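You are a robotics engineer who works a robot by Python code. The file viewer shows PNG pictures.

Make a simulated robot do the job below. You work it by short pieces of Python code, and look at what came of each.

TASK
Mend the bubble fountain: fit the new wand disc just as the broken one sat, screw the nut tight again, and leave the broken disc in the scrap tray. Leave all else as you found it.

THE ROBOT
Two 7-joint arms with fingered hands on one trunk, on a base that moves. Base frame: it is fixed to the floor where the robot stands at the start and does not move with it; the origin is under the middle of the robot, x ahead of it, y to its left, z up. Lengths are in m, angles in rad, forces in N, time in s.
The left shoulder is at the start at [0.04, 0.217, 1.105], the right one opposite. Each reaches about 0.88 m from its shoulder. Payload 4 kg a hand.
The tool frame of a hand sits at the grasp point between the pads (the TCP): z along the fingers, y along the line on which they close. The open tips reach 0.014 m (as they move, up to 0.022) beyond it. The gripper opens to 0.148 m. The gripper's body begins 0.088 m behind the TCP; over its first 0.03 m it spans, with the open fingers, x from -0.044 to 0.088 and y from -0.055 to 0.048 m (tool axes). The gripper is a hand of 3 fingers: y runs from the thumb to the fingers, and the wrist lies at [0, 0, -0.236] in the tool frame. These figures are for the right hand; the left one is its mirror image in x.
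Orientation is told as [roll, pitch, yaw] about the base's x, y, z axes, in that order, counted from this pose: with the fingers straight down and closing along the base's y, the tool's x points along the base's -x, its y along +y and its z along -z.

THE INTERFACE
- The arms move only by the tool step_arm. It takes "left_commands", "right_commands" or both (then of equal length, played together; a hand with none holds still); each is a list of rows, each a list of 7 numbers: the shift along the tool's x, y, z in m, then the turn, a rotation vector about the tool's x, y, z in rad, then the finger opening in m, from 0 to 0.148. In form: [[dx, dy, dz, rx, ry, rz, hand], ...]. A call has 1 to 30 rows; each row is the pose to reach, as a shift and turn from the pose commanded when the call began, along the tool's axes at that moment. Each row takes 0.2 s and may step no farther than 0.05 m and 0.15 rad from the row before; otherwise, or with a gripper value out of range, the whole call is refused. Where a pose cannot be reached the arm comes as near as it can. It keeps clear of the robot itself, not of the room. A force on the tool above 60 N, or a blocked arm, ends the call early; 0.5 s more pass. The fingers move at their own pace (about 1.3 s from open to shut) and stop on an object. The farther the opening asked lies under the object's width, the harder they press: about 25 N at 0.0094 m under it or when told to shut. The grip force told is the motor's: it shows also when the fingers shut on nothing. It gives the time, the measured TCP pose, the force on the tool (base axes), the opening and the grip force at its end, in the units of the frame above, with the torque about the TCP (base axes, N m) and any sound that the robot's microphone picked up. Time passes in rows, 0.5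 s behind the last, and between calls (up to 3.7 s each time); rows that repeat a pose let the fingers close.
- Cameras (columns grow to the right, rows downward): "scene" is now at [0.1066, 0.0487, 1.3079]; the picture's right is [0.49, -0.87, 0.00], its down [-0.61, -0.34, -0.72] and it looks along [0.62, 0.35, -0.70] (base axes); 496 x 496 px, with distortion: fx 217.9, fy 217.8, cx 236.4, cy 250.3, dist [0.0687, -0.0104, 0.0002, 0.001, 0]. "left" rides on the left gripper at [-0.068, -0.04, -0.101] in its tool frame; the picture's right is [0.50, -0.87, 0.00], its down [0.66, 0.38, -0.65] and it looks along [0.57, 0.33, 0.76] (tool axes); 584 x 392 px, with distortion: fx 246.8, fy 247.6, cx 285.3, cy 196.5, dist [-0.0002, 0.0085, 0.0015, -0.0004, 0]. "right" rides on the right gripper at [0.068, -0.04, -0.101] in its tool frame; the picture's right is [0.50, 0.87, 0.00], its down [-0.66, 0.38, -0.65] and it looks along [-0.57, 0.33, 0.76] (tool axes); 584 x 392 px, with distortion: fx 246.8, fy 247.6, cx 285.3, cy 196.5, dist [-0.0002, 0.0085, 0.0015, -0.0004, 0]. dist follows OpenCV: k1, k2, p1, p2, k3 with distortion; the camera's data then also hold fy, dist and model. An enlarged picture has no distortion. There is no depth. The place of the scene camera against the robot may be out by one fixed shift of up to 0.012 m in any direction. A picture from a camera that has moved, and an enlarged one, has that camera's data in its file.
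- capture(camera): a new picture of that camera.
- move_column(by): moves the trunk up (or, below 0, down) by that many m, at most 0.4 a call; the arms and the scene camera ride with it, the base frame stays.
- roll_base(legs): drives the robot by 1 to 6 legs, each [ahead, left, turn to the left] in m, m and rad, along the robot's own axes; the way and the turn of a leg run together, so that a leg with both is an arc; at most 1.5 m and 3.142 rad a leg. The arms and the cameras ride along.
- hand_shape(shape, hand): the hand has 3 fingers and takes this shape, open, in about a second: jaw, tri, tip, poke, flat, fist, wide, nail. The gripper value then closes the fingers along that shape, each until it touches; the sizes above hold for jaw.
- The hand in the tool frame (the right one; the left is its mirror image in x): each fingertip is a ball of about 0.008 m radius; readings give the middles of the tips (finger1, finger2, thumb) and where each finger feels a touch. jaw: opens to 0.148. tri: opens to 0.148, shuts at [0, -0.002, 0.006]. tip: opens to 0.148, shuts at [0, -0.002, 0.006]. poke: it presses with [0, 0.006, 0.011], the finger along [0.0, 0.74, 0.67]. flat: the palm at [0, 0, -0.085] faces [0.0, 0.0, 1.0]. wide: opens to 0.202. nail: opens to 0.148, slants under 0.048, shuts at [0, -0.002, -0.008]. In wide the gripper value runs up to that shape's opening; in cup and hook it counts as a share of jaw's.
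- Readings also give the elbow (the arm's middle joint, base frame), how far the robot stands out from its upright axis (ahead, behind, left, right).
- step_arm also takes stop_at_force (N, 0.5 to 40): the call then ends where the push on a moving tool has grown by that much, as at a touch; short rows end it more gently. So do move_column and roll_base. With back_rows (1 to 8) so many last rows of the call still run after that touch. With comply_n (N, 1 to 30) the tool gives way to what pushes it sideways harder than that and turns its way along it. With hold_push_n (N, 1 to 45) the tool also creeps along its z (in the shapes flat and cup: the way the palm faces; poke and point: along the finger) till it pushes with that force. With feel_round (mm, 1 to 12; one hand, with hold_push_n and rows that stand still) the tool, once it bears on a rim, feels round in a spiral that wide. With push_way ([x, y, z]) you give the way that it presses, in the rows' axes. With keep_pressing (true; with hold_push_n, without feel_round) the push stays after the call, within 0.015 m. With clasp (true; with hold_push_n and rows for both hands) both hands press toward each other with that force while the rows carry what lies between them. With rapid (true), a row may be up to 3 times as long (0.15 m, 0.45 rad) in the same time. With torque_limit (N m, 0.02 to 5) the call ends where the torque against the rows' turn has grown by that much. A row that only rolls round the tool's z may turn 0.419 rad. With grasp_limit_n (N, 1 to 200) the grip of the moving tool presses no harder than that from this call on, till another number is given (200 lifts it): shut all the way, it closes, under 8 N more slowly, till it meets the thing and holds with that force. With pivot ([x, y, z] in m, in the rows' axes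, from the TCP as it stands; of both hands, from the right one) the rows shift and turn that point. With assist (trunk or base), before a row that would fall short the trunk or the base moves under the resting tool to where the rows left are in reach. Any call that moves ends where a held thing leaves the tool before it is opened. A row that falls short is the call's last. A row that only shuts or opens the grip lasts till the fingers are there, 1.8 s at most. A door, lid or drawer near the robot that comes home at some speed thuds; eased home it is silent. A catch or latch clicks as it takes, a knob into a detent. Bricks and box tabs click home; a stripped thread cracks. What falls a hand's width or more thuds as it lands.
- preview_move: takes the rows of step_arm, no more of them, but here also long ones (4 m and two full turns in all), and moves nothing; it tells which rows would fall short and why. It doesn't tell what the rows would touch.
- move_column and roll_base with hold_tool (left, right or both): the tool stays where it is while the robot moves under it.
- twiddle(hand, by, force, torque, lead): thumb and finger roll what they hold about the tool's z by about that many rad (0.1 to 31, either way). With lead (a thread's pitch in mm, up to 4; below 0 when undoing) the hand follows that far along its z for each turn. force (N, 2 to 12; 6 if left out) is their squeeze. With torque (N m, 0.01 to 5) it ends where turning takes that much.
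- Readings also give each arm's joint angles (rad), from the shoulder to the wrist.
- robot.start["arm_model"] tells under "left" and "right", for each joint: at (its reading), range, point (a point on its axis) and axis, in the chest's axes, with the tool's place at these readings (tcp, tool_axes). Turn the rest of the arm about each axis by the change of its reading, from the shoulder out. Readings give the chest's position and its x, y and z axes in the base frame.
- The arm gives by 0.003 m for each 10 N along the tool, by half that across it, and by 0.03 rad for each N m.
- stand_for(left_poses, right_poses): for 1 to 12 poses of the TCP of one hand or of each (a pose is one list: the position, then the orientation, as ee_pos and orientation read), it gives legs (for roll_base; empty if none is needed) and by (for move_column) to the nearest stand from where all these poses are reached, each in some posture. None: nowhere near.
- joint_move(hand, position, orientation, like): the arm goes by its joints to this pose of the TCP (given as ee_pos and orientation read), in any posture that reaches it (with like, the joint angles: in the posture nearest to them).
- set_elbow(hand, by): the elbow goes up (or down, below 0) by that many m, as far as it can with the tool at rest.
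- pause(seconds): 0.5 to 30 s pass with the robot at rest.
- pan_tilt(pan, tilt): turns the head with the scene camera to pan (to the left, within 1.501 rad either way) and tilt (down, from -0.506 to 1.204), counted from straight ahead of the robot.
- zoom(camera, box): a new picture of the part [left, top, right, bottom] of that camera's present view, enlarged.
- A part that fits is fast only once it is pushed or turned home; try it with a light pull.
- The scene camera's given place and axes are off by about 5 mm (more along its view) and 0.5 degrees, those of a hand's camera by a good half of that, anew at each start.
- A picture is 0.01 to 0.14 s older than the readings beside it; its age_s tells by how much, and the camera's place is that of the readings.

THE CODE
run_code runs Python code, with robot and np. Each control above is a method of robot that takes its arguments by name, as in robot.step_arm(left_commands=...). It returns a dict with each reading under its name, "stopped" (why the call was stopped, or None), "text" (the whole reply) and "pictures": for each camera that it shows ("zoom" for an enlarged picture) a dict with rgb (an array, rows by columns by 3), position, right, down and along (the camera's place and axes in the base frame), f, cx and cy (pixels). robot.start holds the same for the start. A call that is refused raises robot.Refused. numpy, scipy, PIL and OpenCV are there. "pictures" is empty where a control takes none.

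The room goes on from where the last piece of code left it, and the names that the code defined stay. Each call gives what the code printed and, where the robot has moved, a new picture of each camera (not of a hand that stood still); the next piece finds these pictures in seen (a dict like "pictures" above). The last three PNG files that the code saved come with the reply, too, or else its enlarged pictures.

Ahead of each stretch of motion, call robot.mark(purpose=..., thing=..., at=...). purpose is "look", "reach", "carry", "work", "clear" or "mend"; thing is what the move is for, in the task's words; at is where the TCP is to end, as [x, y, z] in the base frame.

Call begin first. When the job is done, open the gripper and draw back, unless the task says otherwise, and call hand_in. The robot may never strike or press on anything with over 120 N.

Request:
begin()

```text
The code runs in /workdir/runs/start0.
time: 0.0
left_ee_pos: [0.3772, 0.4516, 0.9507]
left_orientation: [-0.002, 0.0, 0.0]
left_contact_force: [-0.5, 0.2, -0.2]
left_torque: [-0.01, -0.01, -0.03]
left_width: 0.1475
left_grasp_force: 0.0
left_shape: jaw
left_fingertips: [[-0.071, 0.0415, 0.005], [0.0709, 0.0407, 0.0062], [-0.0003, -0.0815, 0.0053]]
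left_joint angles: [1.333, 1.372, -1.004, 1.957, -2.423, 2.433, -1.92]
left_elbow: [0.1375, 0.5666, 1.0972]
right_ee_pos: [0.4449, 0.0809, 1.0022]
right_orientation: [0.001, -0.001, 0.0]
right_contact_force: [0.6, 0.4, 0.4]
right_torque: [-0.03, 0.0, 0.02]
right_width: 0.148
right_grasp_force: 0.3
right_shape: jaw
right_fingertips: [[0.0707, 0.0412, 0.0056], [-0.0713, 0.0406, 0.0063], [-0.0004, -0.0826, 0.0056]]
right_joint angles: [1.85, 0.021, -1.504, 1.494, 2.524, -2.037, 0.606]
right_elbow: [0.3913, -0.1969, 1.2052]
trunk travel left (down, up): [-0.275, 0.231]
robot x, y, heading: [-0.003, 0.0032, 0.002]
stands out: [0.528, 0.276, 0.643, 0.276]
chest position: [0.005, 0.0017, 1.1041]
chest axes: [[1.0, 0.0, -0.004], [0.0, 1.0, -0.0024], [0.004, 0.0024, 1.0]]
head pan, tilt: [0.511, 0.77]
at 0 s; pictures: scene, right, left
```

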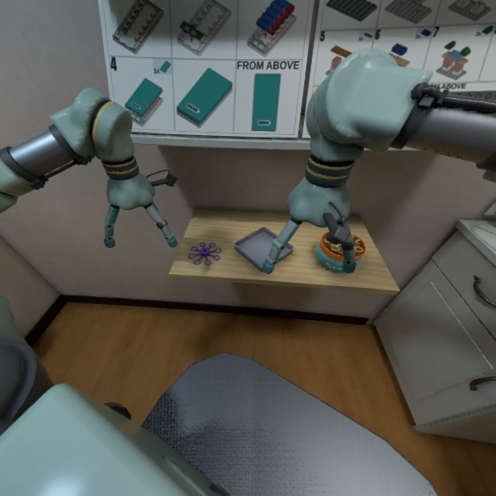

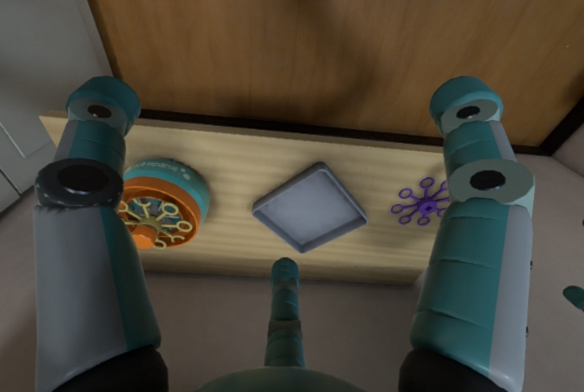

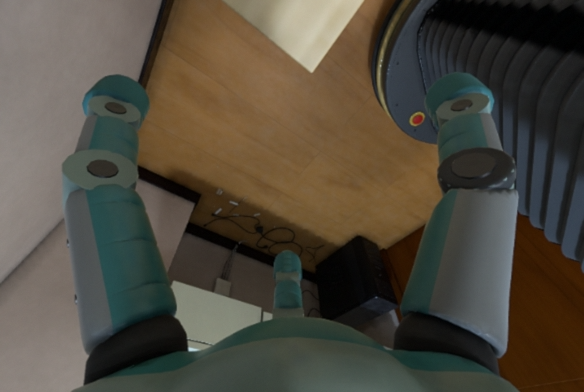

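```python
import numpy as np, json
from PIL import Image
s=robot.start
print(s.keys())
for k,v in s['pictures'].items():
    print(k,{a:(b if a!='rgb' else b.shape) for a,b in v.items()})
print(s['arm_model'])
z=robot.zoom(camera='scene',box=[300,205,390,295])
z2=robot.zoom(camera='right',box=[105,145,225,265])
z3=robot.zoom(camera='right',box=[375,160,465,250])
```

```text
dict_keys(['stopped', 'text', 'time', 'left_ee_pos', 'left_orientation', 'left_contact_force', 'left_torque', 'left_width', 'left_grasp_force', 'left_shape', 'left_fingertips', 'left_joint angles', 'left_elbow', 'right_ee_pos', 'right_orientation', 'right_contact_force', 'right_torque', 'right_width', 'right_grasp_force', 'right_shape', 'right_fingertips', 'right_joint angles', 'right_elbow', 'trunk travel left (down, up)', 'robot x, y, heading', 'stands out', 'chest position', 'chest axes', 'head pan, tilt', 'pictures', 'arm_model'])
scene {'position': array([0.1066, 0.0487, 1.3079]), 'right': array([ 4.887e-01, -8.724e-01,  1.000e-04]), 'down': array([-0.6095, -0.3415, -0.7155]), 'along': array([ 0.6243,  0.3496, -0.6986]), 'f': 217.9, 'cx': 236.4, 'cy': 250.3, 'fy': 217.8, 'dist': array([ 0.0687, -0.0104,  0.0002,  0.001 ,  0.    ]), 'model': 'radial', 'age_s': 0.032, 'rgb': (496, 496, 3)}
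right {'position': array([0.3767, 0.0416, 1.1033]), 'right': array([-5.004e-01,  8.658e-01,  6.000e-04]), 'down': array([0.6546, 0.3779, 0.6547]), 'along': array([ 0.5666,  0.328 , -0.7559]), 'f': 246.8, 'cx': 285.3, 'cy': 196.5, 'fy': 247.6, 'dist': array([-0.0002,  0.0085,  0.0015, -0.0004,  0.    ]), 'model': 'radial', 'age_s': 0.034, 'rgb': (392, 584, 3)}
left {'position': array([0.4464, 0.4137, 1.052 ]), 'right': array([-0.5008, -0.8656,  0.0031]), 'down': array([-0.6537,  0.3806,  0.654 ]), 'along': array([-0.5673,  0.3255, -0.7565]), 'f': 246.8, 'cx': 285.3, 'cy': 196.5, 'fy': 247.6, 'dist': array([-0.0002,  0.0085,  0.0015, -0.0004,  0.    ]), 'model': 'radial', 'age_s': 0.052, 'rgb': (392, 584, 3)}
{'left': {'at': [1.33396, 1.37218, -1.00426, 1.95686, -2.42287, 2.43316, -1.92039], 'range': [[-1.15192, 2.96706], [-0.40143, 2.56563], [-2.56563, 2.56563], [0.03491, 2.51327], [-2.86234, 2.86234], [-2.86234, 2.86234], [-3.00197, 3.00197]], 'point': [[0.0356, 0.1438, 0.0013], [0.0356, 0.214, 0.0015], [0.0567, 0.3214, -0.0033], [0.1337, 0.567, -0.0044], [0.2196, 0.5458, 0.0269], [0.3684, 0.4468, 0.0878], [0.3688, 0.447, 0.0328]], 'axis': [[0.0, -1.0, -0.0024], [0.2308, -0.0023, 0.973], [-0.192, -0.9804, 0.0432], [0.3172, -0.1037, -0.9427], [-0.788, 0.5242, -0.3228], [-0.3, 0.8117, 0.5011], [-0.007, -0.0038, 1.0]], 'slides': [False, False, False, False, False, False, False], 'tcp': [0.3701, 0.4477, -0.1478], 'tool_axes': [[-1.0, 0.0001, -0.007], [0.0001, 1.0, 0.0038], [0.007, 0.0038, -1.0]]}, 'right': {'at': [1.8504, 0.02077, -1.50482, 1.49418, 2.52305, -2.03715, 0.60545], 'range': [[-1.15192, 2.96706], [-0.40143, 2.56563], [-2.56563, 2.56563], [0.03491, 2.51327], [-2.86234, 2.86234], [-2.86234, 2.86234], [-3.00197, 3.00197]], 'point': [[0.0356, -0.149, 0.0006], [0.0356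, -0.2192, 0.0005], [0.1408, -0.2215, 0.0311], [0.3862, -0.197, 0.1047], [0.4217, -0.1117, 0.1212], [0.4358, 0.0758, 0.1387], [0.4363, 0.0761, 0.0837]], 'axis': [[0.0, -1.0, -0.0024], [0.2797, 0.0023, -0.9601], [0.9599, -0.0215, 0.2796], [-0.2804, -0.0681, 0.9575], [0.075, 0.9929, 0.0926], [0.7158, 0.4956, -0.492], [0.008, 0.0051, -1.0]], 'slides': [False, False, False, False, False, False, False], 'tcp': [0.4377, 0.077, -0.097], 'tool_axes': [[-1.0, -0.0003, -0.008], [-0.0004, 1.0, 0.005], [0.008, 0.0051, -1.0]]}}
at 0 s; pictures: 002_zoom.png, 003_zoom.png, 004_zoom.png
```

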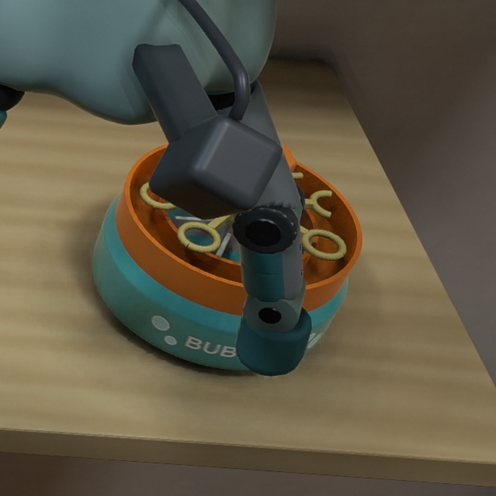

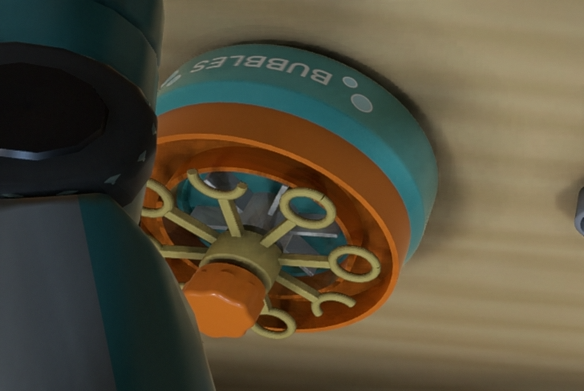

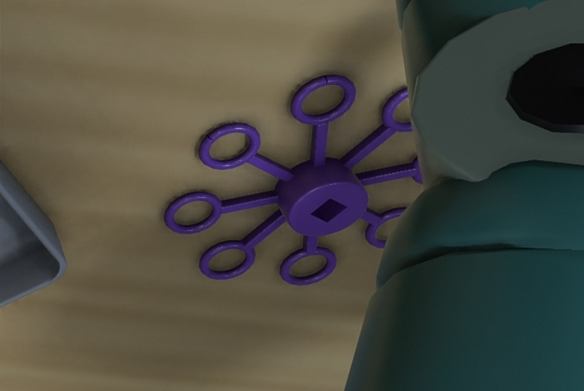

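```python
import cv2
from scipy.spatial.transform import Rotation as Rot
def ray(p,u,v):
    if 'dist' in p and p.get('dist') is not None and np.any(p['dist']):
        K=np.array([[p['f'],0,p['cx']],[0,p.get('fy',p['f']),p['cy']],[0,0,1]])
        x,y=cv2.undistortPoints(np.array([[[u,v]]],float),K,np.array(p['dist'],float))[0,0]
    else:
        x=(u-p['cx'])/p['f'];y=(v-p['cy'])/p.get('fy',p['f'])
    d=np.array(p['along'])+x*np.array(p['right'])+y*np.array(p['down'])
    return np.array(p['position']),d/np.linalg.norm(d)
def proj(p,X):
    X=np.atleast_2d(X)-np.array(p['position'])
    c=np.stack([X@p['right'],X@p['down'],X@p['along']],1)
    K=np.array([[p['f'],0,p['cx']],[0,p.get('fy',p['f']),p['cy']],[0,0,1]])
    d=np.array(p['dist'],float) if p.get('dist') is not None else np.zeros(5)
    return cv2.projectPoints(c,np.zeros(3),np.zeros(3),K,d)[0][:,0]
def onz(p,u,v,z):
    o,d=ray(p,u,v);return o+d*(z-o[2])/d[2]
def tri(*obs):
    A=np.zeros((3,3));b=np.zeros(3);R=[]
    for p,u,v in obs:
        o,d=ray(p,u,v);M=np.eye(3)-np.outer(d,d);A+=M;b+=M@o;R.append((o,M))
    X=np.linalg.solve(A,b)
    return X,[float(np.linalg.norm(M@(X-o))) for o,M in R]
np.set_printoptions(precision=4,suppress=True)
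ZS1=z['pictures']['zoom'];ZR1=z2['pictures']['zoom'];ZR2=z3['pictures']['zoom']
print({a:(b if a!='rgb' else b.shape) for a,b in ZS1.items()})
ZS2=robot.zoom(camera='scene',box=[170,215,250,295])['pictures']['zoom']
ZS3=robot.zoom(camera='scene',box=[225,210,305,290])['pictures']['zoom']
ZR3=robot.zoom(camera='right',box=[230,150,390,260])['pictures']['zoom']
```

```text
{'position': array([0.1066, 0.0487, 1.3079]), 'right': array([ 0.4887, -0.8724,  0.0001]), 'down': array([-0.6095, -0.3415, -0.7155]), 'along': array([ 0.6243,  0.3496, -0.6986]), 'f': 1210.6, 'cx': -340.5, 'cy': 249.6, 'age_s': 0.032, 'rgb': (496, 496, 3)}
at 0 s; pictures: 005_zoom.png, 006_zoom.png, 007_zoom.png
```

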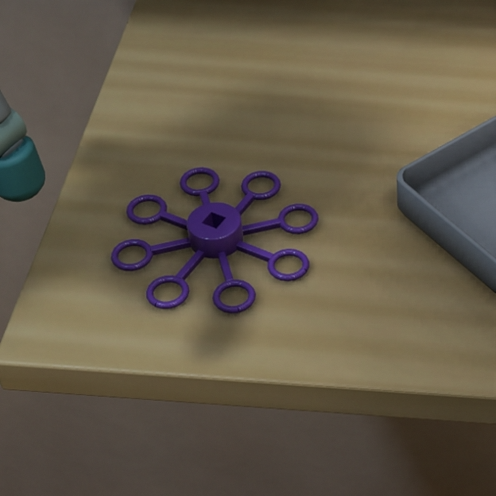

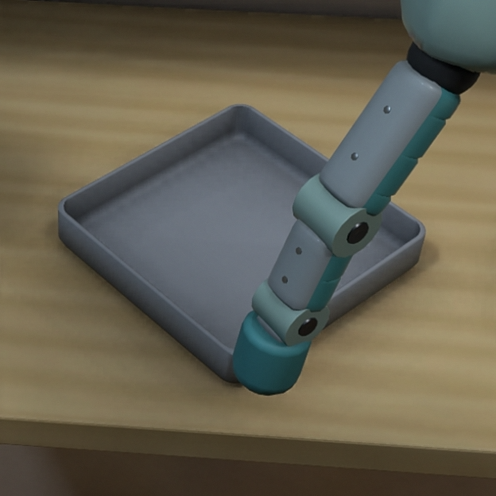

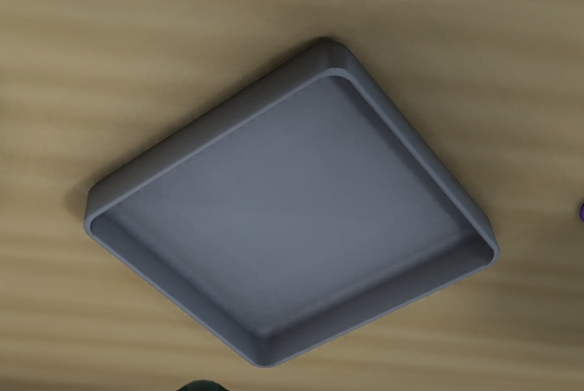

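```python
print('hub',tri((ZS2,214,220),(ZR2,329,210)))
print('trayL',tri((ZS3,61,205),(ZR3,498,257)))
print('trayF',tri((ZS3,240,105),(ZR3,263,365)))
print('trayR',tri((ZS3,424,229),(ZR3,85,228)))
for a,b in [((234,295),(322,98)),((288,264),(229,145)),((299,218),(193,212)),((261,184),(227,260)),((199,180),(307,265))]:
    print(tri((ZS2,*a),(ZR2,*b)))
print('ring', tri((ZS1,199,236),(ZR1,307,209)))
print('ring', tri((ZS1,324,245),(ZR1,147,198)))
print('bubble dot', tri((ZS1,160,323),(ZR1,361,103)),tri((ZS1,170,340),(ZR1,349,83)))
```

```text
hub (array([0.5033, 0.3904, 0.8056]), [0.00040651580273718763, 0.0004065158027373331])
trayL (array([0.5724, 0.3162, 0.8162]), [0.0005711865300712249, 0.0005711865300712739])
trayF (array([0.7095, 0.272 , 0.8071]), [0.0005667664562088805, 0.0005667664562089924])
trayR (array([0.6646, 0.1424, 0.8032]), [0.00018117332628651421, 0.00018117332628672384])
(array([0.4725, 0.3576, 0.7926]), [0.0011145417588316457, 0.0011145417588315355])
(array([0.5055, 0.3461, 0.7918]), [0.0008803809419749849, 0.0008803809419749649])
(array([0.5366, 0.3592, 0.7932]), [0.0006818750273832944, 0.0006818750273832217])
(array([0.5496, 0.3927, 0.7929]), [0.0006606999053846159, 0.0006606999053846963])
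(array([0.5355, 0.425 , 0.7923]), [0.0009179373304829223, 0.0009179373304830085])
ring (array([0.6166, 0.0262, 0.8941]), [0.0015046850652727897, 0.0015046850652728743])
ring (array([ 0.6611, -0.0306,  0.8773]), [0.0004508819966023014, 0.00045088199660223925])
bubble dot (array([0.6273, 0.026 , 0.8189]), [0.0017867189768640888, 0.0017867189768641]) (array([0.6262, 0.018 , 0.8107]), [0.0018177070012732638, 0.0018177070012732044])
at 0 s; pictures: none, as the robot has not moved
```

```python
S0=s['pictures']['scene'];R0=s['pictures']['right']
for n,uv in dict(fl=(169,274),fr=(399,290),bl=(195,210),br=(362,217)).items():
    print(n,onz(S0,*uv,0.79))
print(tri((S0,399,290),(R0,38,115)))
for uv in [(62,296),(372,320)]:
    print('floor',onz(S0,*uv,0.06))
print('nut top', [onz(ZR1,222,305,zz) for zz in (0.89,0.90,0.91,0.92,0.93)])
A=robot.zoom(camera='scene',box=[80,0,420,230])['pictures']['zoom']
B=robot.zoom(camera='right',box=[115,195,195,260])['pictures']['zoom']
C=robot.zoom(camera='right',box=[400,185,450,230])['pictures']['zoom']
```

```text
fl [0.379  0.4364 0.79  ]
fr [ 0.6525 -0.1638  0.79  ]
bl [0.6952 0.5765 0.79  ]
br [ 0.9738 -0.0306  0.79  ]
(array([ 0.6335, -0.1565,  0.8087]), [0.0005438977141338908, 0.0005438977141340225])
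floor [0.2902 1.4603 0.06  ]
floor [ 1.0961 -0.3345  0.06  ]
nut top [array([0.6953, 0.0072, 0.89  ]), array([0.6804, 0.0089, 0.9   ]), array([0.6654, 0.0105, 0.91  ]), array([0.6505, 0.0121, 0.92  ]), array([0.6355, 0.0137, 0.93  ])]
at 0 s; pictures: 008_zoom.png, 009_zoom.png, 010_zoom.png
```

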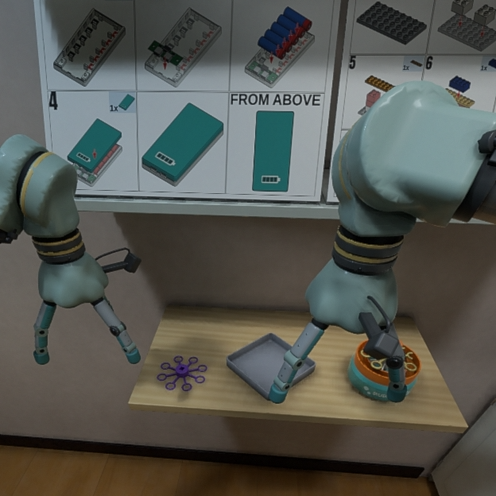

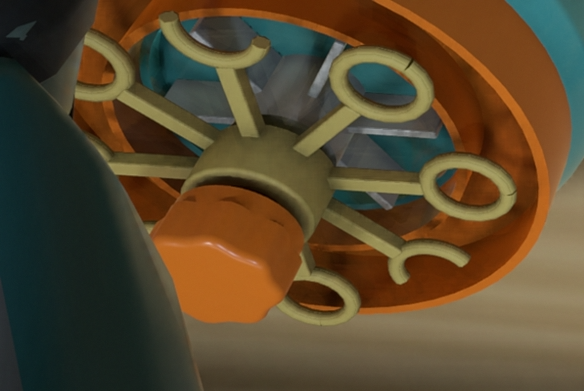

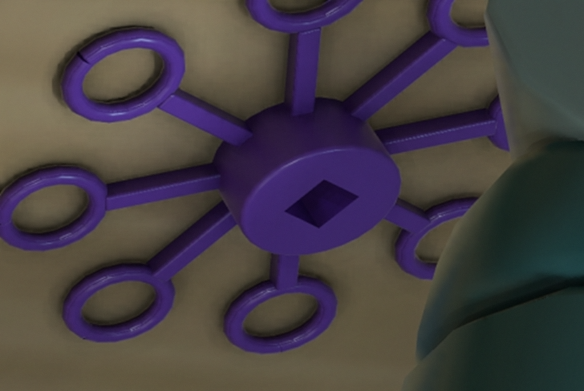

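```python
A1=robot.zoom(camera='scene',box=[220,50,320,150])['pictures']['zoom']
robot.mark(purpose='look',thing='bubble fountain and the board above the shelf',at=list(s['right_ee_pos']))
r=robot.pan_tilt(pan=-0.05,tilt=0.77)
print(r['text'])
S1=robot.capture(camera='scene')['pictures']['scene']
print({a:b for a,b in S1.items() if a!='rgb'})
```

```text
time: 1.4
left_ee_pos: [0.3771, 0.4512, 0.9503]
left_orientation: [-0.002, 0.0, 0.0]
left_contact_force: [0.2, -0.8, -0.1]
left_torque: [0.01, -0.01, 0.0]
left_width: 0.1475
left_grasp_force: 0.0
left_shape: jaw
left_fingertips: [[-0.071, 0.0415, 0.005], [0.0709, 0.0407, 0.0062], [-0.0003, -0.0815, 0.0053]]
left_joint angles: [1.333, 1.372, -1.004, 1.957, -2.421, 2.433, -1.92]
left_elbow: [0.1375, 0.5666, 1.0972]
right_ee_pos: [0.445, 0.081, 1.0026]
right_orientation: [0.001, 0.0, 0.0]
right_contact_force: [-0.1, 0.7, -0.4]
right_torque: [0.02, 0.0, 0.0]
right_width: 0.148
right_grasp_force: 0.1
right_shape: jaw
right_fingertips: [[0.0707, 0.0412, 0.0056], [-0.0713, 0.0406, 0.0063], [-0.0004, -0.0826, 0.0056]]
right_joint angles: [1.852, 0.019, -1.506, 1.491, 2.525, -2.039, 0.604]
right_elbow: [0.3913, -0.1969, 1.2052]
trunk travel left (down, up): [-0.275, 0.231]
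robot x, y, heading: [-0.003, 0.0032, 0.002]
stands out: [0.528, 0.276, 0.643, 0.276]
chest position: [0.005, 0.0017, 1.1041]
chest axes: [[1.0, 0.0, -0.004], [0.0, 1.0, -0.0023], [0.004, 0.0023, 1.0]]
head pan, tilt: [-0.049, 0.768]
{'position': array([ 0.1184, -0.0014,  1.308 ]), 'right': array([-0.0488, -0.9988,  0.0025]), 'down': array([-0.6973,  0.0322, -0.716 ]), 'along': array([ 0.7151, -0.0367, -0.6981]), 'f': 217.9, 'cx': 236.4, 'cy': 250.3, 'fy': 217.8, 'dist': array([ 0.0687, -0.0104,  0.0002,  0.001 ,  0.    ]), 'model': 'radial', 'age_s': 0.041}
at 1 s; pictures: scene, 011_zoom.png
```

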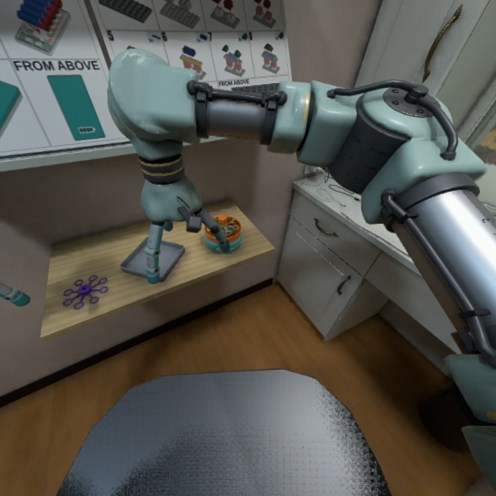

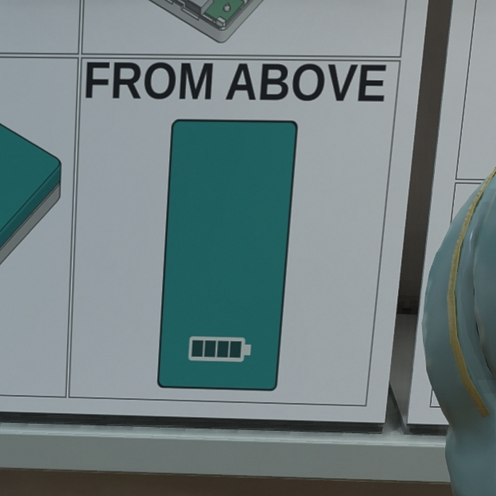

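```python
A2=robot.zoom(camera='scene',box=[20,55,130,165])['pictures']['zoom']
F1=robot.zoom(camera='scene',box=[195,205,250,260])['pictures']['zoom']
D1=robot.zoom(camera='scene',box=[50,255,125,330])['pictures']['zoom']
```

```text
at 1 s; pictures: 015_zoom.png, 016_zoom.png, 017_zoom.png
```

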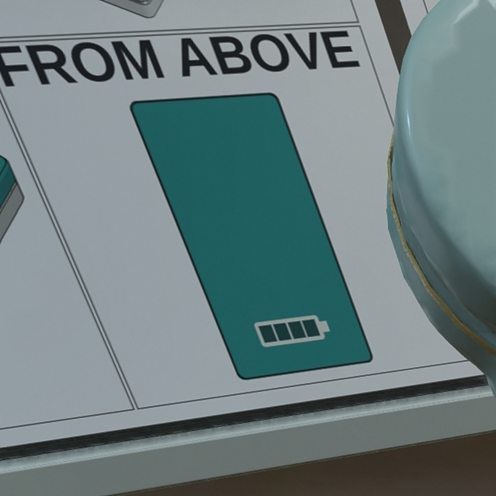

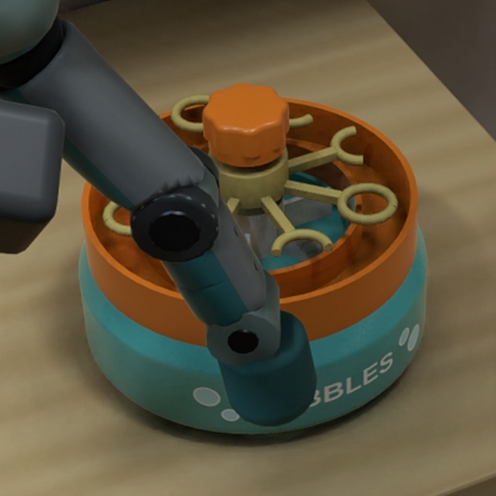

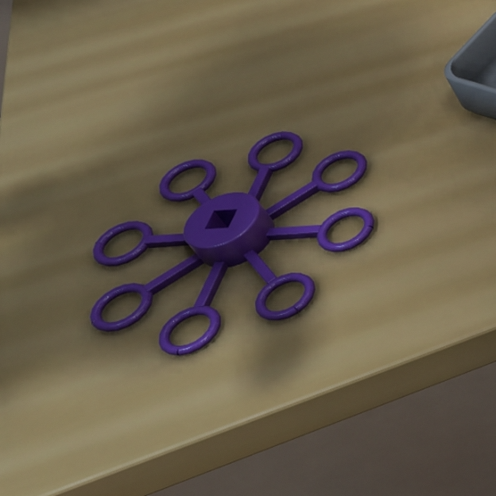

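```python
nv=np.array([0.91,0.414,0]);tv=np.array([0.414,-0.91,0])
for a,b in [((172,120),(130,102)),((297,122),(275,93)),((157,387),(241,380)),((277,390),(373,361)),((69,398),(136,408)),((216,349),(289,331))]:
    X,e=tri((A1,*a),(A2,*b));print(X,'n',X@nv,np.round(e,4))
print('check hub',tri((ZS2,214,220),(D1,220,220)), tri((ZR2,329,210),(D1,220,220)))
from scipy.optimize import least_squares
# fountain rings
obs=[(B,(383,84),0),(B,(467,186),-1),(B,(320,295),-3),(B,(95,65),2),(ZS1,(199,236),0),(ZS1,(324,245),2),(F1,(367,203),2),(F1,(198,113),5)]
def res(x,ob):
    out=[]
    for p,uv,k in ob:
        a=x[3]+k*np.pi/4
        X=np.array([x[0]+0.0455*np.cos(a),x[1]+0.0455*np.sin(a),x[2]])
        out+=list((proj(p,X)[0]-uv)/p['f']*1000)
    return out
for ob in (obs,obs[:4],obs[4:]):
    f=least_squares(res,[0.66,0,0.88,2.6],args=(ob,));print(f.x,np.round(f.fun,1))
print('nut top',tri((F1,246,107),(B,215,283)))
```

```text
[0.619  0.2938 1.2448] n 0.684931094723107 [0.0001 0.0001]
[0.6289 0.2437 1.246 ] n 0.6731919468592269 [0. 0.]
[0.5745 0.2739 1.1592] n 0.6362374755026363 [0.0001 0.0001]
[0.5816 0.2221 1.1636] n 0.6211994286948525 [0. 0.]
[0.5477 0.3021 1.158 ] n 0.6235000355166836 [0.0003 0.0003]
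[0.5839 0.2519 1.1746] n 0.6356392216560788 [0.0001 0.0001]
check hub (array([0.4749, 0.3659, 0.8424]), [0.00021802417781266724, 0.0002180241778122614]) (array([0.5064, 0.3982, 0.7999]), [0.0012723523331128568, 0.0012723523331128793])
[0.6987 0.0083 0.8607 2.7928] [ 3.5  1.7  4.5  0.4  3.4  0.2 -1.4  2.3  2.9  1.5  1.8 -0.9  9.2  0.3
  9.   1.5]
[0.7031 0.0069 0.857  2.7853] [ 0.9  1.5  0.6 -0.7  0.1 -2.3 -1.5  1.2]
[0.6754 0.0132 0.8789 2.8071] [-2.9  0.7 -0.2 -2.4  4.3  0.1 -0.1  0.3]
nut top (array([0.6526, 0.0129, 0.925 ]), [0.0014858998169578698, 0.0014858998169578466])
at 1 s; pictures: none, as the robot has not moved
```

```python
def virt(p,cen,f=900,size=500):
    # resample picture p into a virtual camera looking along cen with level horizon
    al=cen/np.linalg.norm(cen);rt=np.cross(al,[0,0,1]);rt/=np.linalg.norm(rt);dn=np.cross(al,rt)
    u,v=np.meshgrid(np.arange(size),np.arange(size))
    D=al+((u-size/2)/f)[...,None]*rt+((v-size/2)/f)[...,None]*dn
    uv=proj(p,D.reshape(-1,3)+p['position']).reshape(size,size,2).astype(np.float32)
    im=cv2.remap(p['rgb'],uv[...,0],uv[...,1],cv2.INTER_CUBIC)
    return dict(position=p['position'],along=al,right=rt,down=dn,f=f,cx=size/2,cy=size/2,rgb=im)
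def match(p0,p1,X,f=900,size=400,n=60,win=31):
    v0=virt(p0,X-p0['position'],f,size);v1=virt(p1,X-p1['position'],f,size)
    g0=cv2.cvtColor(v0['rgb'],cv2.COLOR_RGB2GRAY);g1=cv2.cvtColor(v1['rgb'],cv2.COLOR_RGB2GRAY)
    m=cv2.erode(((g0>0)&(g1>0)).astype(np.uint8),np.ones((35,35),np.uint8))
    pts=cv2.goodFeaturesToTrack(g0,n,0.05,12,mask=m)
    q,st,er=cv2.calcOpticalFlowPyrLK(g0,g1,pts,None,winSize=(win,win),maxLevel=3)
    b,st2,_=cv2.calcOpticalFlowPyrLK(g1,g0,q,None,winSize=(win,win),maxLevel=3)
    ok=(st[:,0]>0)&(np.linalg.norm(b-pts,axis=2)[:,0]<0.4)
    return [(ray(v0,*a[0])[1],ray(v1,*c[0])[1]) for a,c in zip(pts[ok],q[ok])],v0,v1
def tri2(o0,d0,o1,d1):
    A=np.zeros((3,3));b=np.zeros(3)
    for o,d in((o0,d0),(o1,d1)):
        M=np.eye(3)-np.outer(d,d);A+=M;b+=M@o
    X=np.linalg.solve(A,b);return X,np.linalg.norm(np.cross(X-o0,d0))
o0,o1=S0['position'],S1['position']
Mp,_,_=match(A1,A2,np.array([0.6,0.27,1.2]))
Md,_,_=match(ZS2,D1,np.array([0.503,0.39,0.795]),size=300)
for nm,M in(('poster',Mp),('disc',Md)):
    P=np.array([np.r_[tri2(o0,a,o1,b)] for a,b in M]);print(nm,len(P),np.median(P,0),P.std(0))
Mf,v0,v1=match(S0,S1,np.array([0.9,-0.4,0.3]),f=400,size=300,win=15)
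P=np.array([np.r_[tri2(o0,a,o1,b)] for a,b in Mf]);print(P)
Image.fromarray(np.hstack([v0['rgb'],v1['rgb']])).save('m.png')
L1=robot.zoom(camera='scene',box=[0,90,250,260])['pictures']['zoom']
Image.fromarray(L1['rgb']).save('l1.png')
```

```text
poster 8 [0.5902 0.2589 1.1768 0.0001] [0.0213 0.0158 0.0415 0.0001]
disc 20 [0.4778 0.368  0.8265 0.0004] [0.024  0.0215 0.0041 0.0001]
[[ 0.655  -0.0217  0.9141  0.0013]
 [ 1.0607 -0.2968  0.1047  0.0017]
 [ 1.0337 -0.3394  0.0883  0.0011]]
at 1 s; pictures: m.png, l1.png
```

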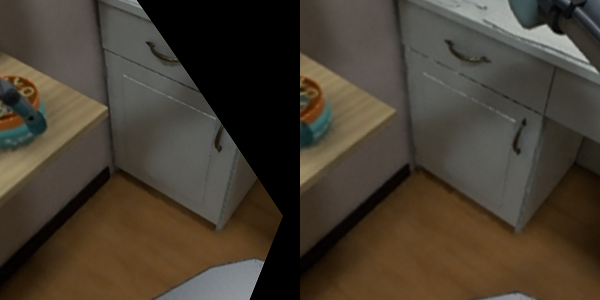

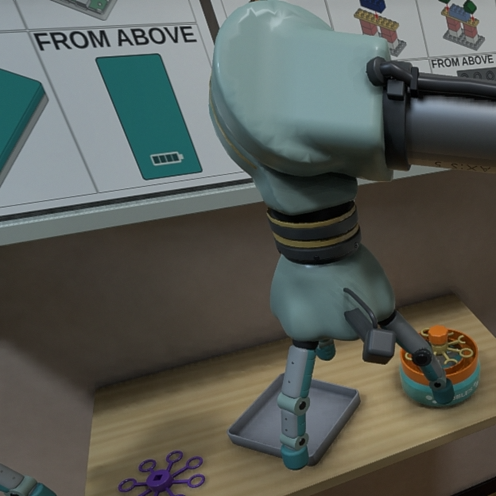

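```python
UP1=robot.zoom(camera='scene',box=[130,0,310,180])['pictures']['zoom']
robot.mark(purpose='reach',thing='bubble fountain',at=[0.49,0.146,1.0])
r=robot.roll_base(legs=[[0.093,-0.138,0.425]])
print(r['text'])
```

```text
time: 3.2
left_ee_pos: [0.2731, 0.4553, 0.9507]
left_orientation: [-0.003, 0.0, 0.429]
left_contact_force: [-0.1, -0.4, 0.8]
left_torque: [0.01, -0.03, 0.02]
left_width: 0.1475
left_grasp_force: 0.0
left_shape: jaw
left_fingertips: [[-0.071, 0.0415, 0.005], [0.0709, 0.0407, 0.0062], [-0.0003, -0.0815, 0.0053]]
left_joint angles: [1.33, 1.375, -1.002, 1.957, -2.419, 2.429, -1.92]
left_elbow: [0.0082, 0.4618, 1.101]
right_ee_pos: [0.4894, 0.1477, 1.0031]
right_orientation: [-0.003, 0.001, 0.429]
right_contact_force: [0.1, 0.3, -0.6]
right_torque: [-0.03, 0.0, -0.02]
right_width: 0.148
right_grasp_force: 0.0
right_shape: jaw
right_fingertips: [[0.0707, 0.0412, 0.0056], [-0.0713, 0.0406, 0.0063], [-0.0004, -0.0826, 0.0056]]
right_joint angles: [1.854, 0.017, -1.506, 1.491, 2.527, -2.039, 0.606]
right_elbow: [0.5566, -0.1241, 1.2095]
trunk travel left (down, up): [-0.275, 0.231]
robot x, y, heading: [0.1226, -0.1152, 0.431]
stands out: [0.527, 0.276, 0.644, 0.276]
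chest position: [0.1224, -0.1071, 1.1049]
chest axes: [[0.9093, 0.4161, -0.0029], [-0.4161, 0.9093, -0.0037], [0.0011, 0.0045, 1.0]]
head pan, tilt: [-0.049, 0.77]
at 3 s; pictures: scene, right, left, 019_zoom.png
```

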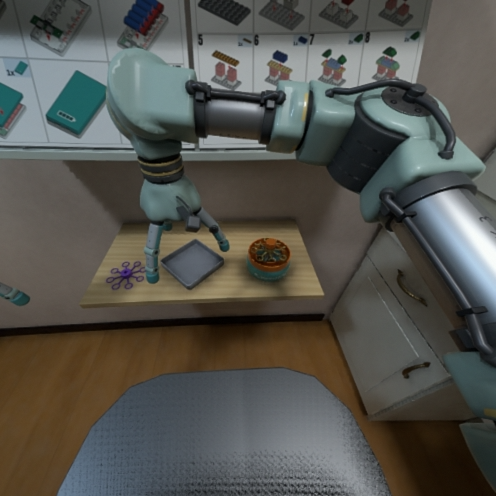

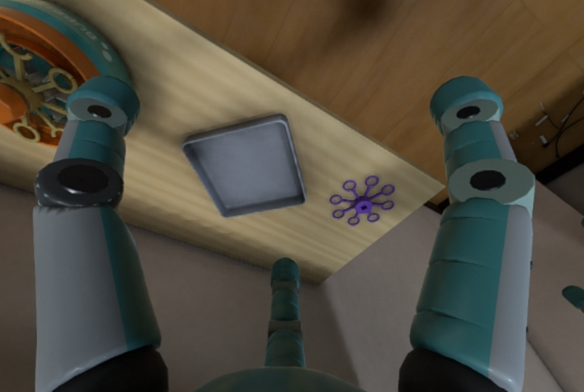

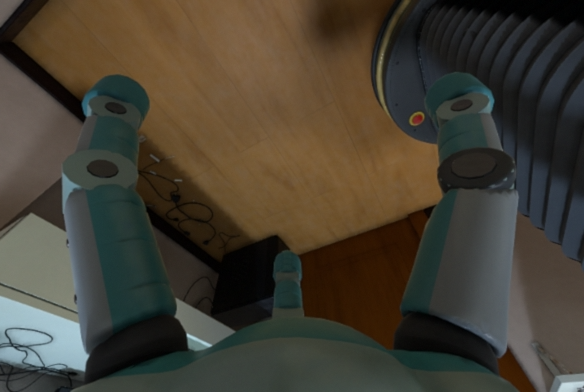

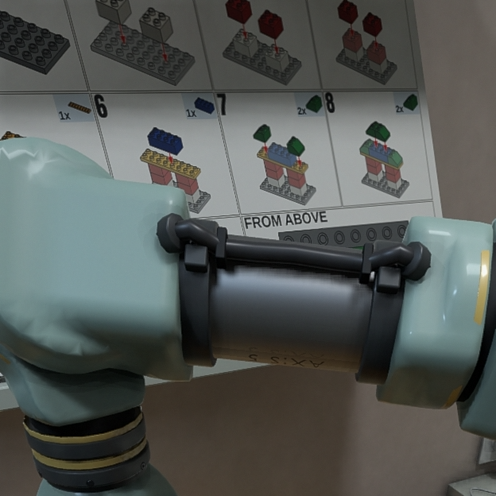

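```python
S2=seen['scene'];R2=seen['right']
print({a:b for a,b in S2.items() if a!='rgb'})
A3=robot.zoom(camera='scene',box=[0,50,120,170])['pictures']['zoom']
F2=robot.zoom(camera='scene',box=[240,228,298,286])['pictures']['zoom']
RF2=robot.zoom(camera='right',box=[0,0,150,160])['pictures']['zoom']
```

```text
{'position': array([ 0.2268, -0.0644,  1.3081]), 'right': array([ 0.3712, -0.9286,  0.0038]), 'down': array([-0.6464, -0.2613, -0.7168]), 'along': array([ 0.6666,  0.2636, -0.6972]), 'f': 217.9, 'cx': 236.4, 'cy': 250.3, 'fy': 217.8, 'dist': array([ 0.0687, -0.0104,  0.0002,  0.001 ,  0.    ]), 'model': 'radial', 'age_s': 0.025}
at 3 s; pictures: 022_zoom.png, 023_zoom.png, 024_zoom.png
```

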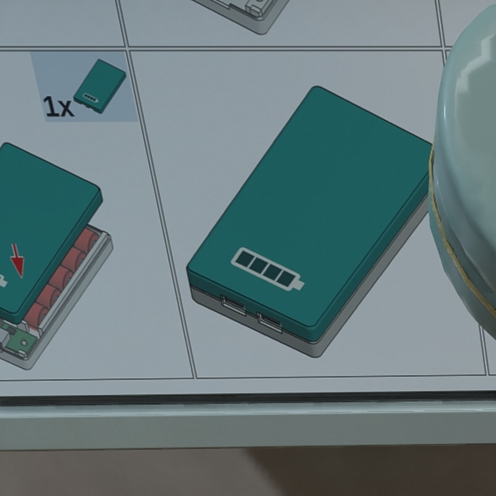

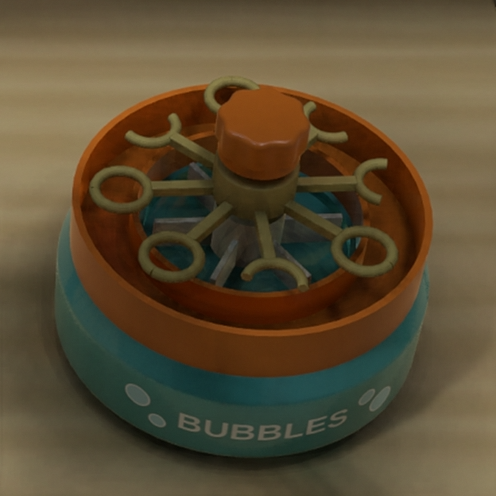

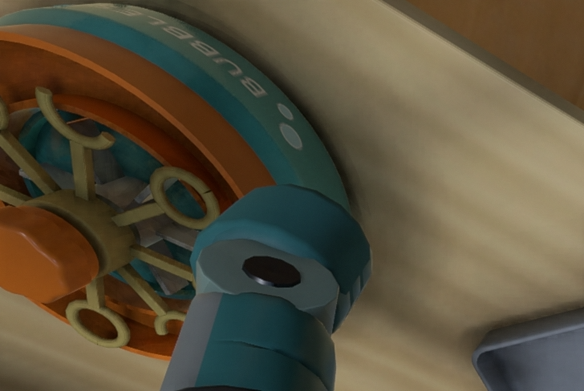

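```python
def virt2(p,X,f,size): return virt(p,np.array(X)-p['position'],f,size)
# poster points: A (zoom of view 0) vs A3
for a,b in [((141,99+0),(None)),]: pass
for a,b in [((A,191,97),(A3,316,86)),((A,141,160),(A3,187,268)),((A,177,187),(A3,317,358)),((A,155,163),(A3,266,269)),((A,139,196),(A3,195,378)),((A,134,92),(A3,128,48))]:
    X,e=tri(a,b);print(X,'n',round(X@nv,4),'t',round(X@tv,4),np.round(e,4))
print(tri((A1,69,398),(A3,488,373)), tri((A1,69,398),(A3,488,373))[0]@nv)
print('dot',tri((F2,137,394),(RF2,290,136)),tri((F2,137,394),(ZR1,361,103)),tri((RF2,290,136),(ZR1,361,103)))
print('ring0',tri((F2,172,257),(RF2,184,196)),tri((B,383,84),(RF2,184,196)),tri((F2,172,257),(ZS1,199,236)))
print('ring5',tri((F2,232,95),(RF2,98,323)),tri((B,320,295),(RF2,98,323)))
D2=robot.zoom(camera='right',box=[325,170,405,230])['pictures']['zoom']
D3=robot.zoom(camera='scene',box=[95,245,155,305])['pictures']['zoom']
UP2=robot.zoom(camera='scene',box=[170,0,350,180])['pictures']['zoom']
```

```text
[0.5958 0.3841 1.2542] n 0.7012 t -0.1028 [0.0034 0.0034]
[0.5477 0.4507 1.1853] n 0.685 t -0.1834 [0.0013 0.0013]
[0.5422 0.3833 1.1574] n 0.6521 t -0.1243 [0.0004 0.0004]
[0.5915 0.4613 1.1728] n 0.7292 t -0.1749 [0.0023 0.0023]
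[0.521  0.4424 1.1447] n 0.6572 t -0.1869 [0.0032 0.0032]
[0.5878 0.4795 1.2603] n 0.7334 t -0.193 [0.0004 0.0004]
(array([0.5748, 0.3178, 1.1489]), [0.0004930976193761761, 0.000493097619375737]) 0.6546676214205096
dot (array([0.6128, 0.0281, 0.8355]), [0.0019276269099187614, 0.001927626909918538]) (array([0.5999, 0.026 , 0.8495]), [0.0006248025621696745, 0.0006248025621696747]) (array([0.6217, 0.0249, 0.8254]), [0.0003171760001848242, 0.00031717600018478607])
ring0 (array([0.6308, 0.0263, 0.8829]), [0.0011016502442712057, 0.0011016502442710563]) (array([0.6391, 0.0238, 0.875 ]), [8.586251862147649e-05, 8.586251862150651e-05]) (array([0.6311, 0.0268, 0.8812]), [0.00011868875814049911, 0.00011868875814062841])
ring5 (array([0.7072, 0.0295, 0.886 ]), [0.00038850328338058425, 0.00038850328338031336]) (array([0.7196, 0.027 , 0.8748]), [0.000336404580010909, 0.0003364045800108582])
at 3 s; pictures: 025_zoom.png, 026_zoom.png, 027_zoom.png
```

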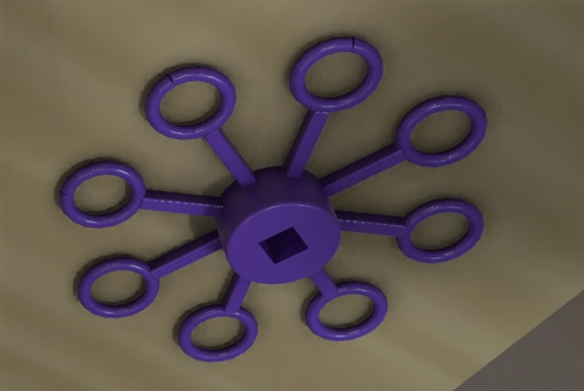

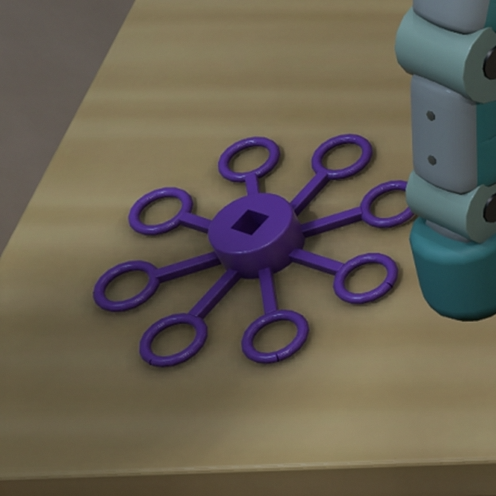

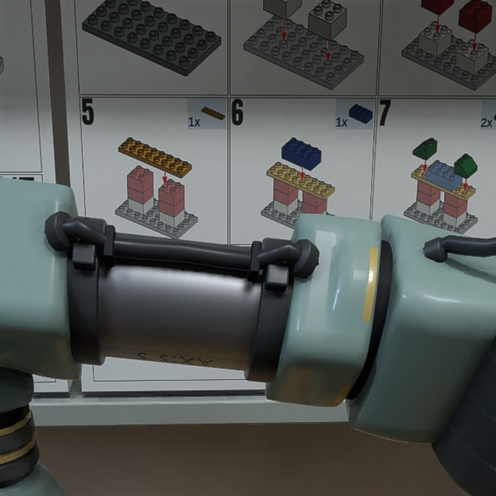

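```python
def corr(p,m,odo=None):
    # m: 3 rot + 3 trans in camera axes
    Rm=np.stack([p['right'],p['down'],p['along']],1)
    q=dict(p);Rn=Rm@Rot.from_rotvec(m[:3]).as_matrix();pos=p['position']+Rm@m[3:6]
    if odo is not None:
        Z=Rot.from_rotvec([0,0,odo[2]]).as_matrix();Rn=Z@Rn;pos=Z@pos+np.array([odo[0],odo[1],0])
    q['right'],q['down'],q['along']=Rn.T;q['position']=pos
    return q
Robs=[(ZS2,'s',0,[(199,180),(261,184),(299,218),(288,264),(234,295),(167,291),(132,254),(146,208)]),
(D1,'s',0,[(187,180),(274,150),(339,171),(346,229),(285,296),(190,330),(121,307),(123,243)]),
(D3,'s',2,[(249,158),(342,156),(365,278),(274,335),(173,339),(126,285),(160,209)]),
(C,'r',0,[(123,72),(53,207),(118,304),(281,315)]),
(D2,'r',2,[(336,74),(191,101),(102,192),(117,287),(217,331),(345,311),(440,231),(441,131)])]
Yobs=[(B,'r',0,[(383,84),(467,186),(320,295)]),(ZS1,'s',0,[(199,236),(324,245)]),(F1,'s',0,[(367,203),(198,113)]),
(F2,'s',2,[(172,257),(120,188),(364,250),(232,95)]),(RF2,'r',2,[(184,196),(98,323)])]
Pobs={'hole':[(ZS2,'s',0,214,220),(D1,'s',0,220,220),(D3,'s',2,250,222),(C,'r',0,321,203),(D2,'r',2,283,246)],
'dot':[(F2,'s',2,137,394),(RF2,'r',2,290,136),(ZR1,'r',0,361,103),(ZS1,'s',0,160,323),(F1,'s',0,206,396)],
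'dot2':[(F2,'s',2,157,421),(RF2,'r',2,285,110),(ZR1,'r',0,349,83),(ZS1,'s',0,170,340),(F1,'s',0,230,414)],
'nut':[(F1,'s',0,246,107),(F2,'s',2,262,117),(B,'r',0,215,283)],
'post':[(A1,'s',0,69,398),(A3,'s',2,488,373),(A2,'s',0,136,408)],
'trL':[(ZS3,'s',0,61,205),(ZR3,'r',0,498,257)],
'trF':[(ZS3,'s',0,240,105),(ZR3,'r',0,263,365)],
'trR':[(ZS3,'s',0,424,229),(ZR3,'r',0,85,228)]}
names=list(Pobs)
P0=[tri(*[(o[0],o[3],o[4]) for o in Pobs[k]])[0] for k in names]
def ringpts(c,ph,Rr): 
    a=ph+np.arange(8)*np.pi/4
    return np.stack([c[0]+Rr*np.cos(a),c[1]+Rr*np.sin(a),np.full(8,c[2])],1)
def cam(x,p,k,v): return corr(p,x[0:6] if k=='s' else x[6:12], x[12:15] if v==0 else None)
def resid(x):
    out=list(x[0:3]/0.008)+list(x[3:6]/0.008)+list(x[6:9]/0.005)+list(x[9:12]/0.003)+list(x[12:15]/0.003)
    for ob,c,ph in((Robs,x[15:18],x[18]),(Yobs,x[19:22],x[22])):
        for p,k,v,L in ob:
            uv=proj(cam(x,p,k,v),ringpts(c,ph,x[23]))
            for q in L:
                d=uv-q;out+=list(d[np.argmin((d**2).sum(1))]/p['f']/0.0012)
    for i,nm in enumerate(names):
        for p,k,v,u,w in Pobs[nm]:
            out+=list((proj(cam(x,p,k,v),x[24+3*i:27+3*i])[0]-(u,w))/p['f']/0.0015)
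    return np.array(out)
x0=np.r_[np.zeros(15),0.504,0.392,0.792,np.arctan2(0.3461-0.392,0.5055-0.504),0.675,0.012,0.88,2.8,0.0455,np.ravel(P0)]
fit=least_squares(resid,x0);X=fit.x
cov=np.linalg.inv(fit.jac.T@fit.jac);sd=np.sqrt(np.diag(cov))
print('rms',np.sqrt(np.mean(fit.fun**2)),np.abs(fit.fun).max())
print('scene',X[:6],sd[:6],'\nright',X[6:12],sd[6:12],'\nodo',X[12:15])
print('purple',X[15:19],sd[15:19],'\nyellow',X[19:23],sd[19:23],'R',X[23])
for i,nm in enumerate(names): q=X[24+3*i:27+3*i];print(nm,q,'n',round(q@nv,4),'t',round(q@tv,4),sd[24+3*i:27+3*i])
MS,MR=X[:6].copy(),X[6:12].copy()
```

```text
rms 0.5183744908524583 2.037197597986255
scene [-0.0065  0.0032  0.0009  0.0029 -0.0042  0.0062] [0.0024 0.0033 0.0027 0.0018 0.0029 0.0022] 
right [-0.0003  0.0018 -0.0005 -0.      0.0001  0.    ] [0.0027 0.0034 0.003  0.002  0.0026 0.0028] 
odo [-0.0002  0.0004 -0.0002]
purple [ 0.4973  0.3778  0.8053 -1.5424] [0.0033 0.0042 0.0039 0.0046] 
yellow [0.6804 0.0092 0.8746 2.7877] [0.0042 0.0023 0.0035 0.0049] R 0.04393524651550334
hole [0.4978 0.3787 0.8162] n 0.6098 t -0.1385 [0.0034 0.0043 0.004 ]
dot [0.6206 0.0259 0.8265] n 0.5755 t 0.2333 [0.004  0.0021 0.004 ]
dot2 [0.6177 0.0182 0.82  ] n 0.5696 t 0.2392 [0.0039 0.0021 0.004 ]
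nut [0.6826 0.0098 0.9036] n 0.6252 t 0.2736 [0.0052 0.0023 0.004 ]
post [0.5853 0.3189 1.1431] n 0.6646 t -0.0479 [0.0045 0.0043 0.003 ]
trL [0.5635 0.3055 0.8279] n 0.6392 t -0.0447 [0.0041 0.0043 0.0045]
trF [0.6901 0.26   0.8235] n 0.7357 t 0.0491 [0.0064 0.0045 0.0055]
trR [0.6438 0.136  0.824 ] n 0.6422 t 0.1428 [0.0073 0.0033 0.0071]
at 3 s; pictures: none, as the robot has not moved
```

```python
from PIL import ImageDraw
W=robot.zoom(camera='scene',box=[80,30,280,290])['pictures']['zoom']
Wc=corr(W,MS)
im=Image.fromarray(W['rgb']).resize((W['rgb'].shape[1]*2,W['rgb'].shape[0]*2),Image.LANCZOS);d=ImageDraw.Draw(im)
tcp=np.array(r['right_ee_pos'])
a=np.linspace(0,2*np.pi,80)
for h,rad,col in[(0.1,0.04,'red'),(0.15,0.04,'red'),(0.18,0.04,'red'),(0.21,0.05,'yellow'),(0.236,0.06,'blue'),(0.27,0.05,'yellow')]:
    Pp=tcp+np.stack([rad*np.cos(a),rad*np.sin(a),np.full(80,h)],1)
    d.line([tuple(2*q) for q in proj(Wc,Pp)],fill=col)
d.line([tuple(2*q) for q in proj(Wc,np.array([tcp,tcp+[0,0,0.3]]))],fill='white')
im.save('w.png')
def onn(p,u,v,n):
    o,dd=ray(p,u,v);return o+dd*(n-o@nv)/(dd@nv)
A3c=corr(A3,MS);A1c=corr(A1,MS)
for n in(0.62,0.63,0.64,0.65,0.66):
    print(n,'view2 top/bottom',onn(A3c,400,412,n)[2].round(4),onn(A3c,400,444,n)[2].round(4),'view0',onn(A1c,100,433,n)[2].round(4),onn(A1c,100,468,n)[2].round(4))
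print(onn(A3c,400,391,0.66),onn(A3c,400,402,0.66))
E=robot.zoom(camera='scene',box=[180,125,240,170])['pictures']['zoom']
Image.fromarray(E['rgb']).save('e.png')
```

```text
0.62 view2 top/bottom 1.1432 1.1292 view0 1.1428 1.1285
0.63 view2 top/bottom 1.1394 1.1251 view0 1.1395 1.1249
0.64 view2 top/bottom 1.1356 1.121 view0 1.1362 1.1213
0.65 view2 top/bottom 1.1318 1.1169 view0 1.1328 1.1177
0.66 view2 top/bottom 1.128 1.1128 view0 1.1295 1.1141
[0.5641 0.3544 1.1377] [0.5632 0.3562 1.1327]
at 3 s; pictures: w.png, e.png
```

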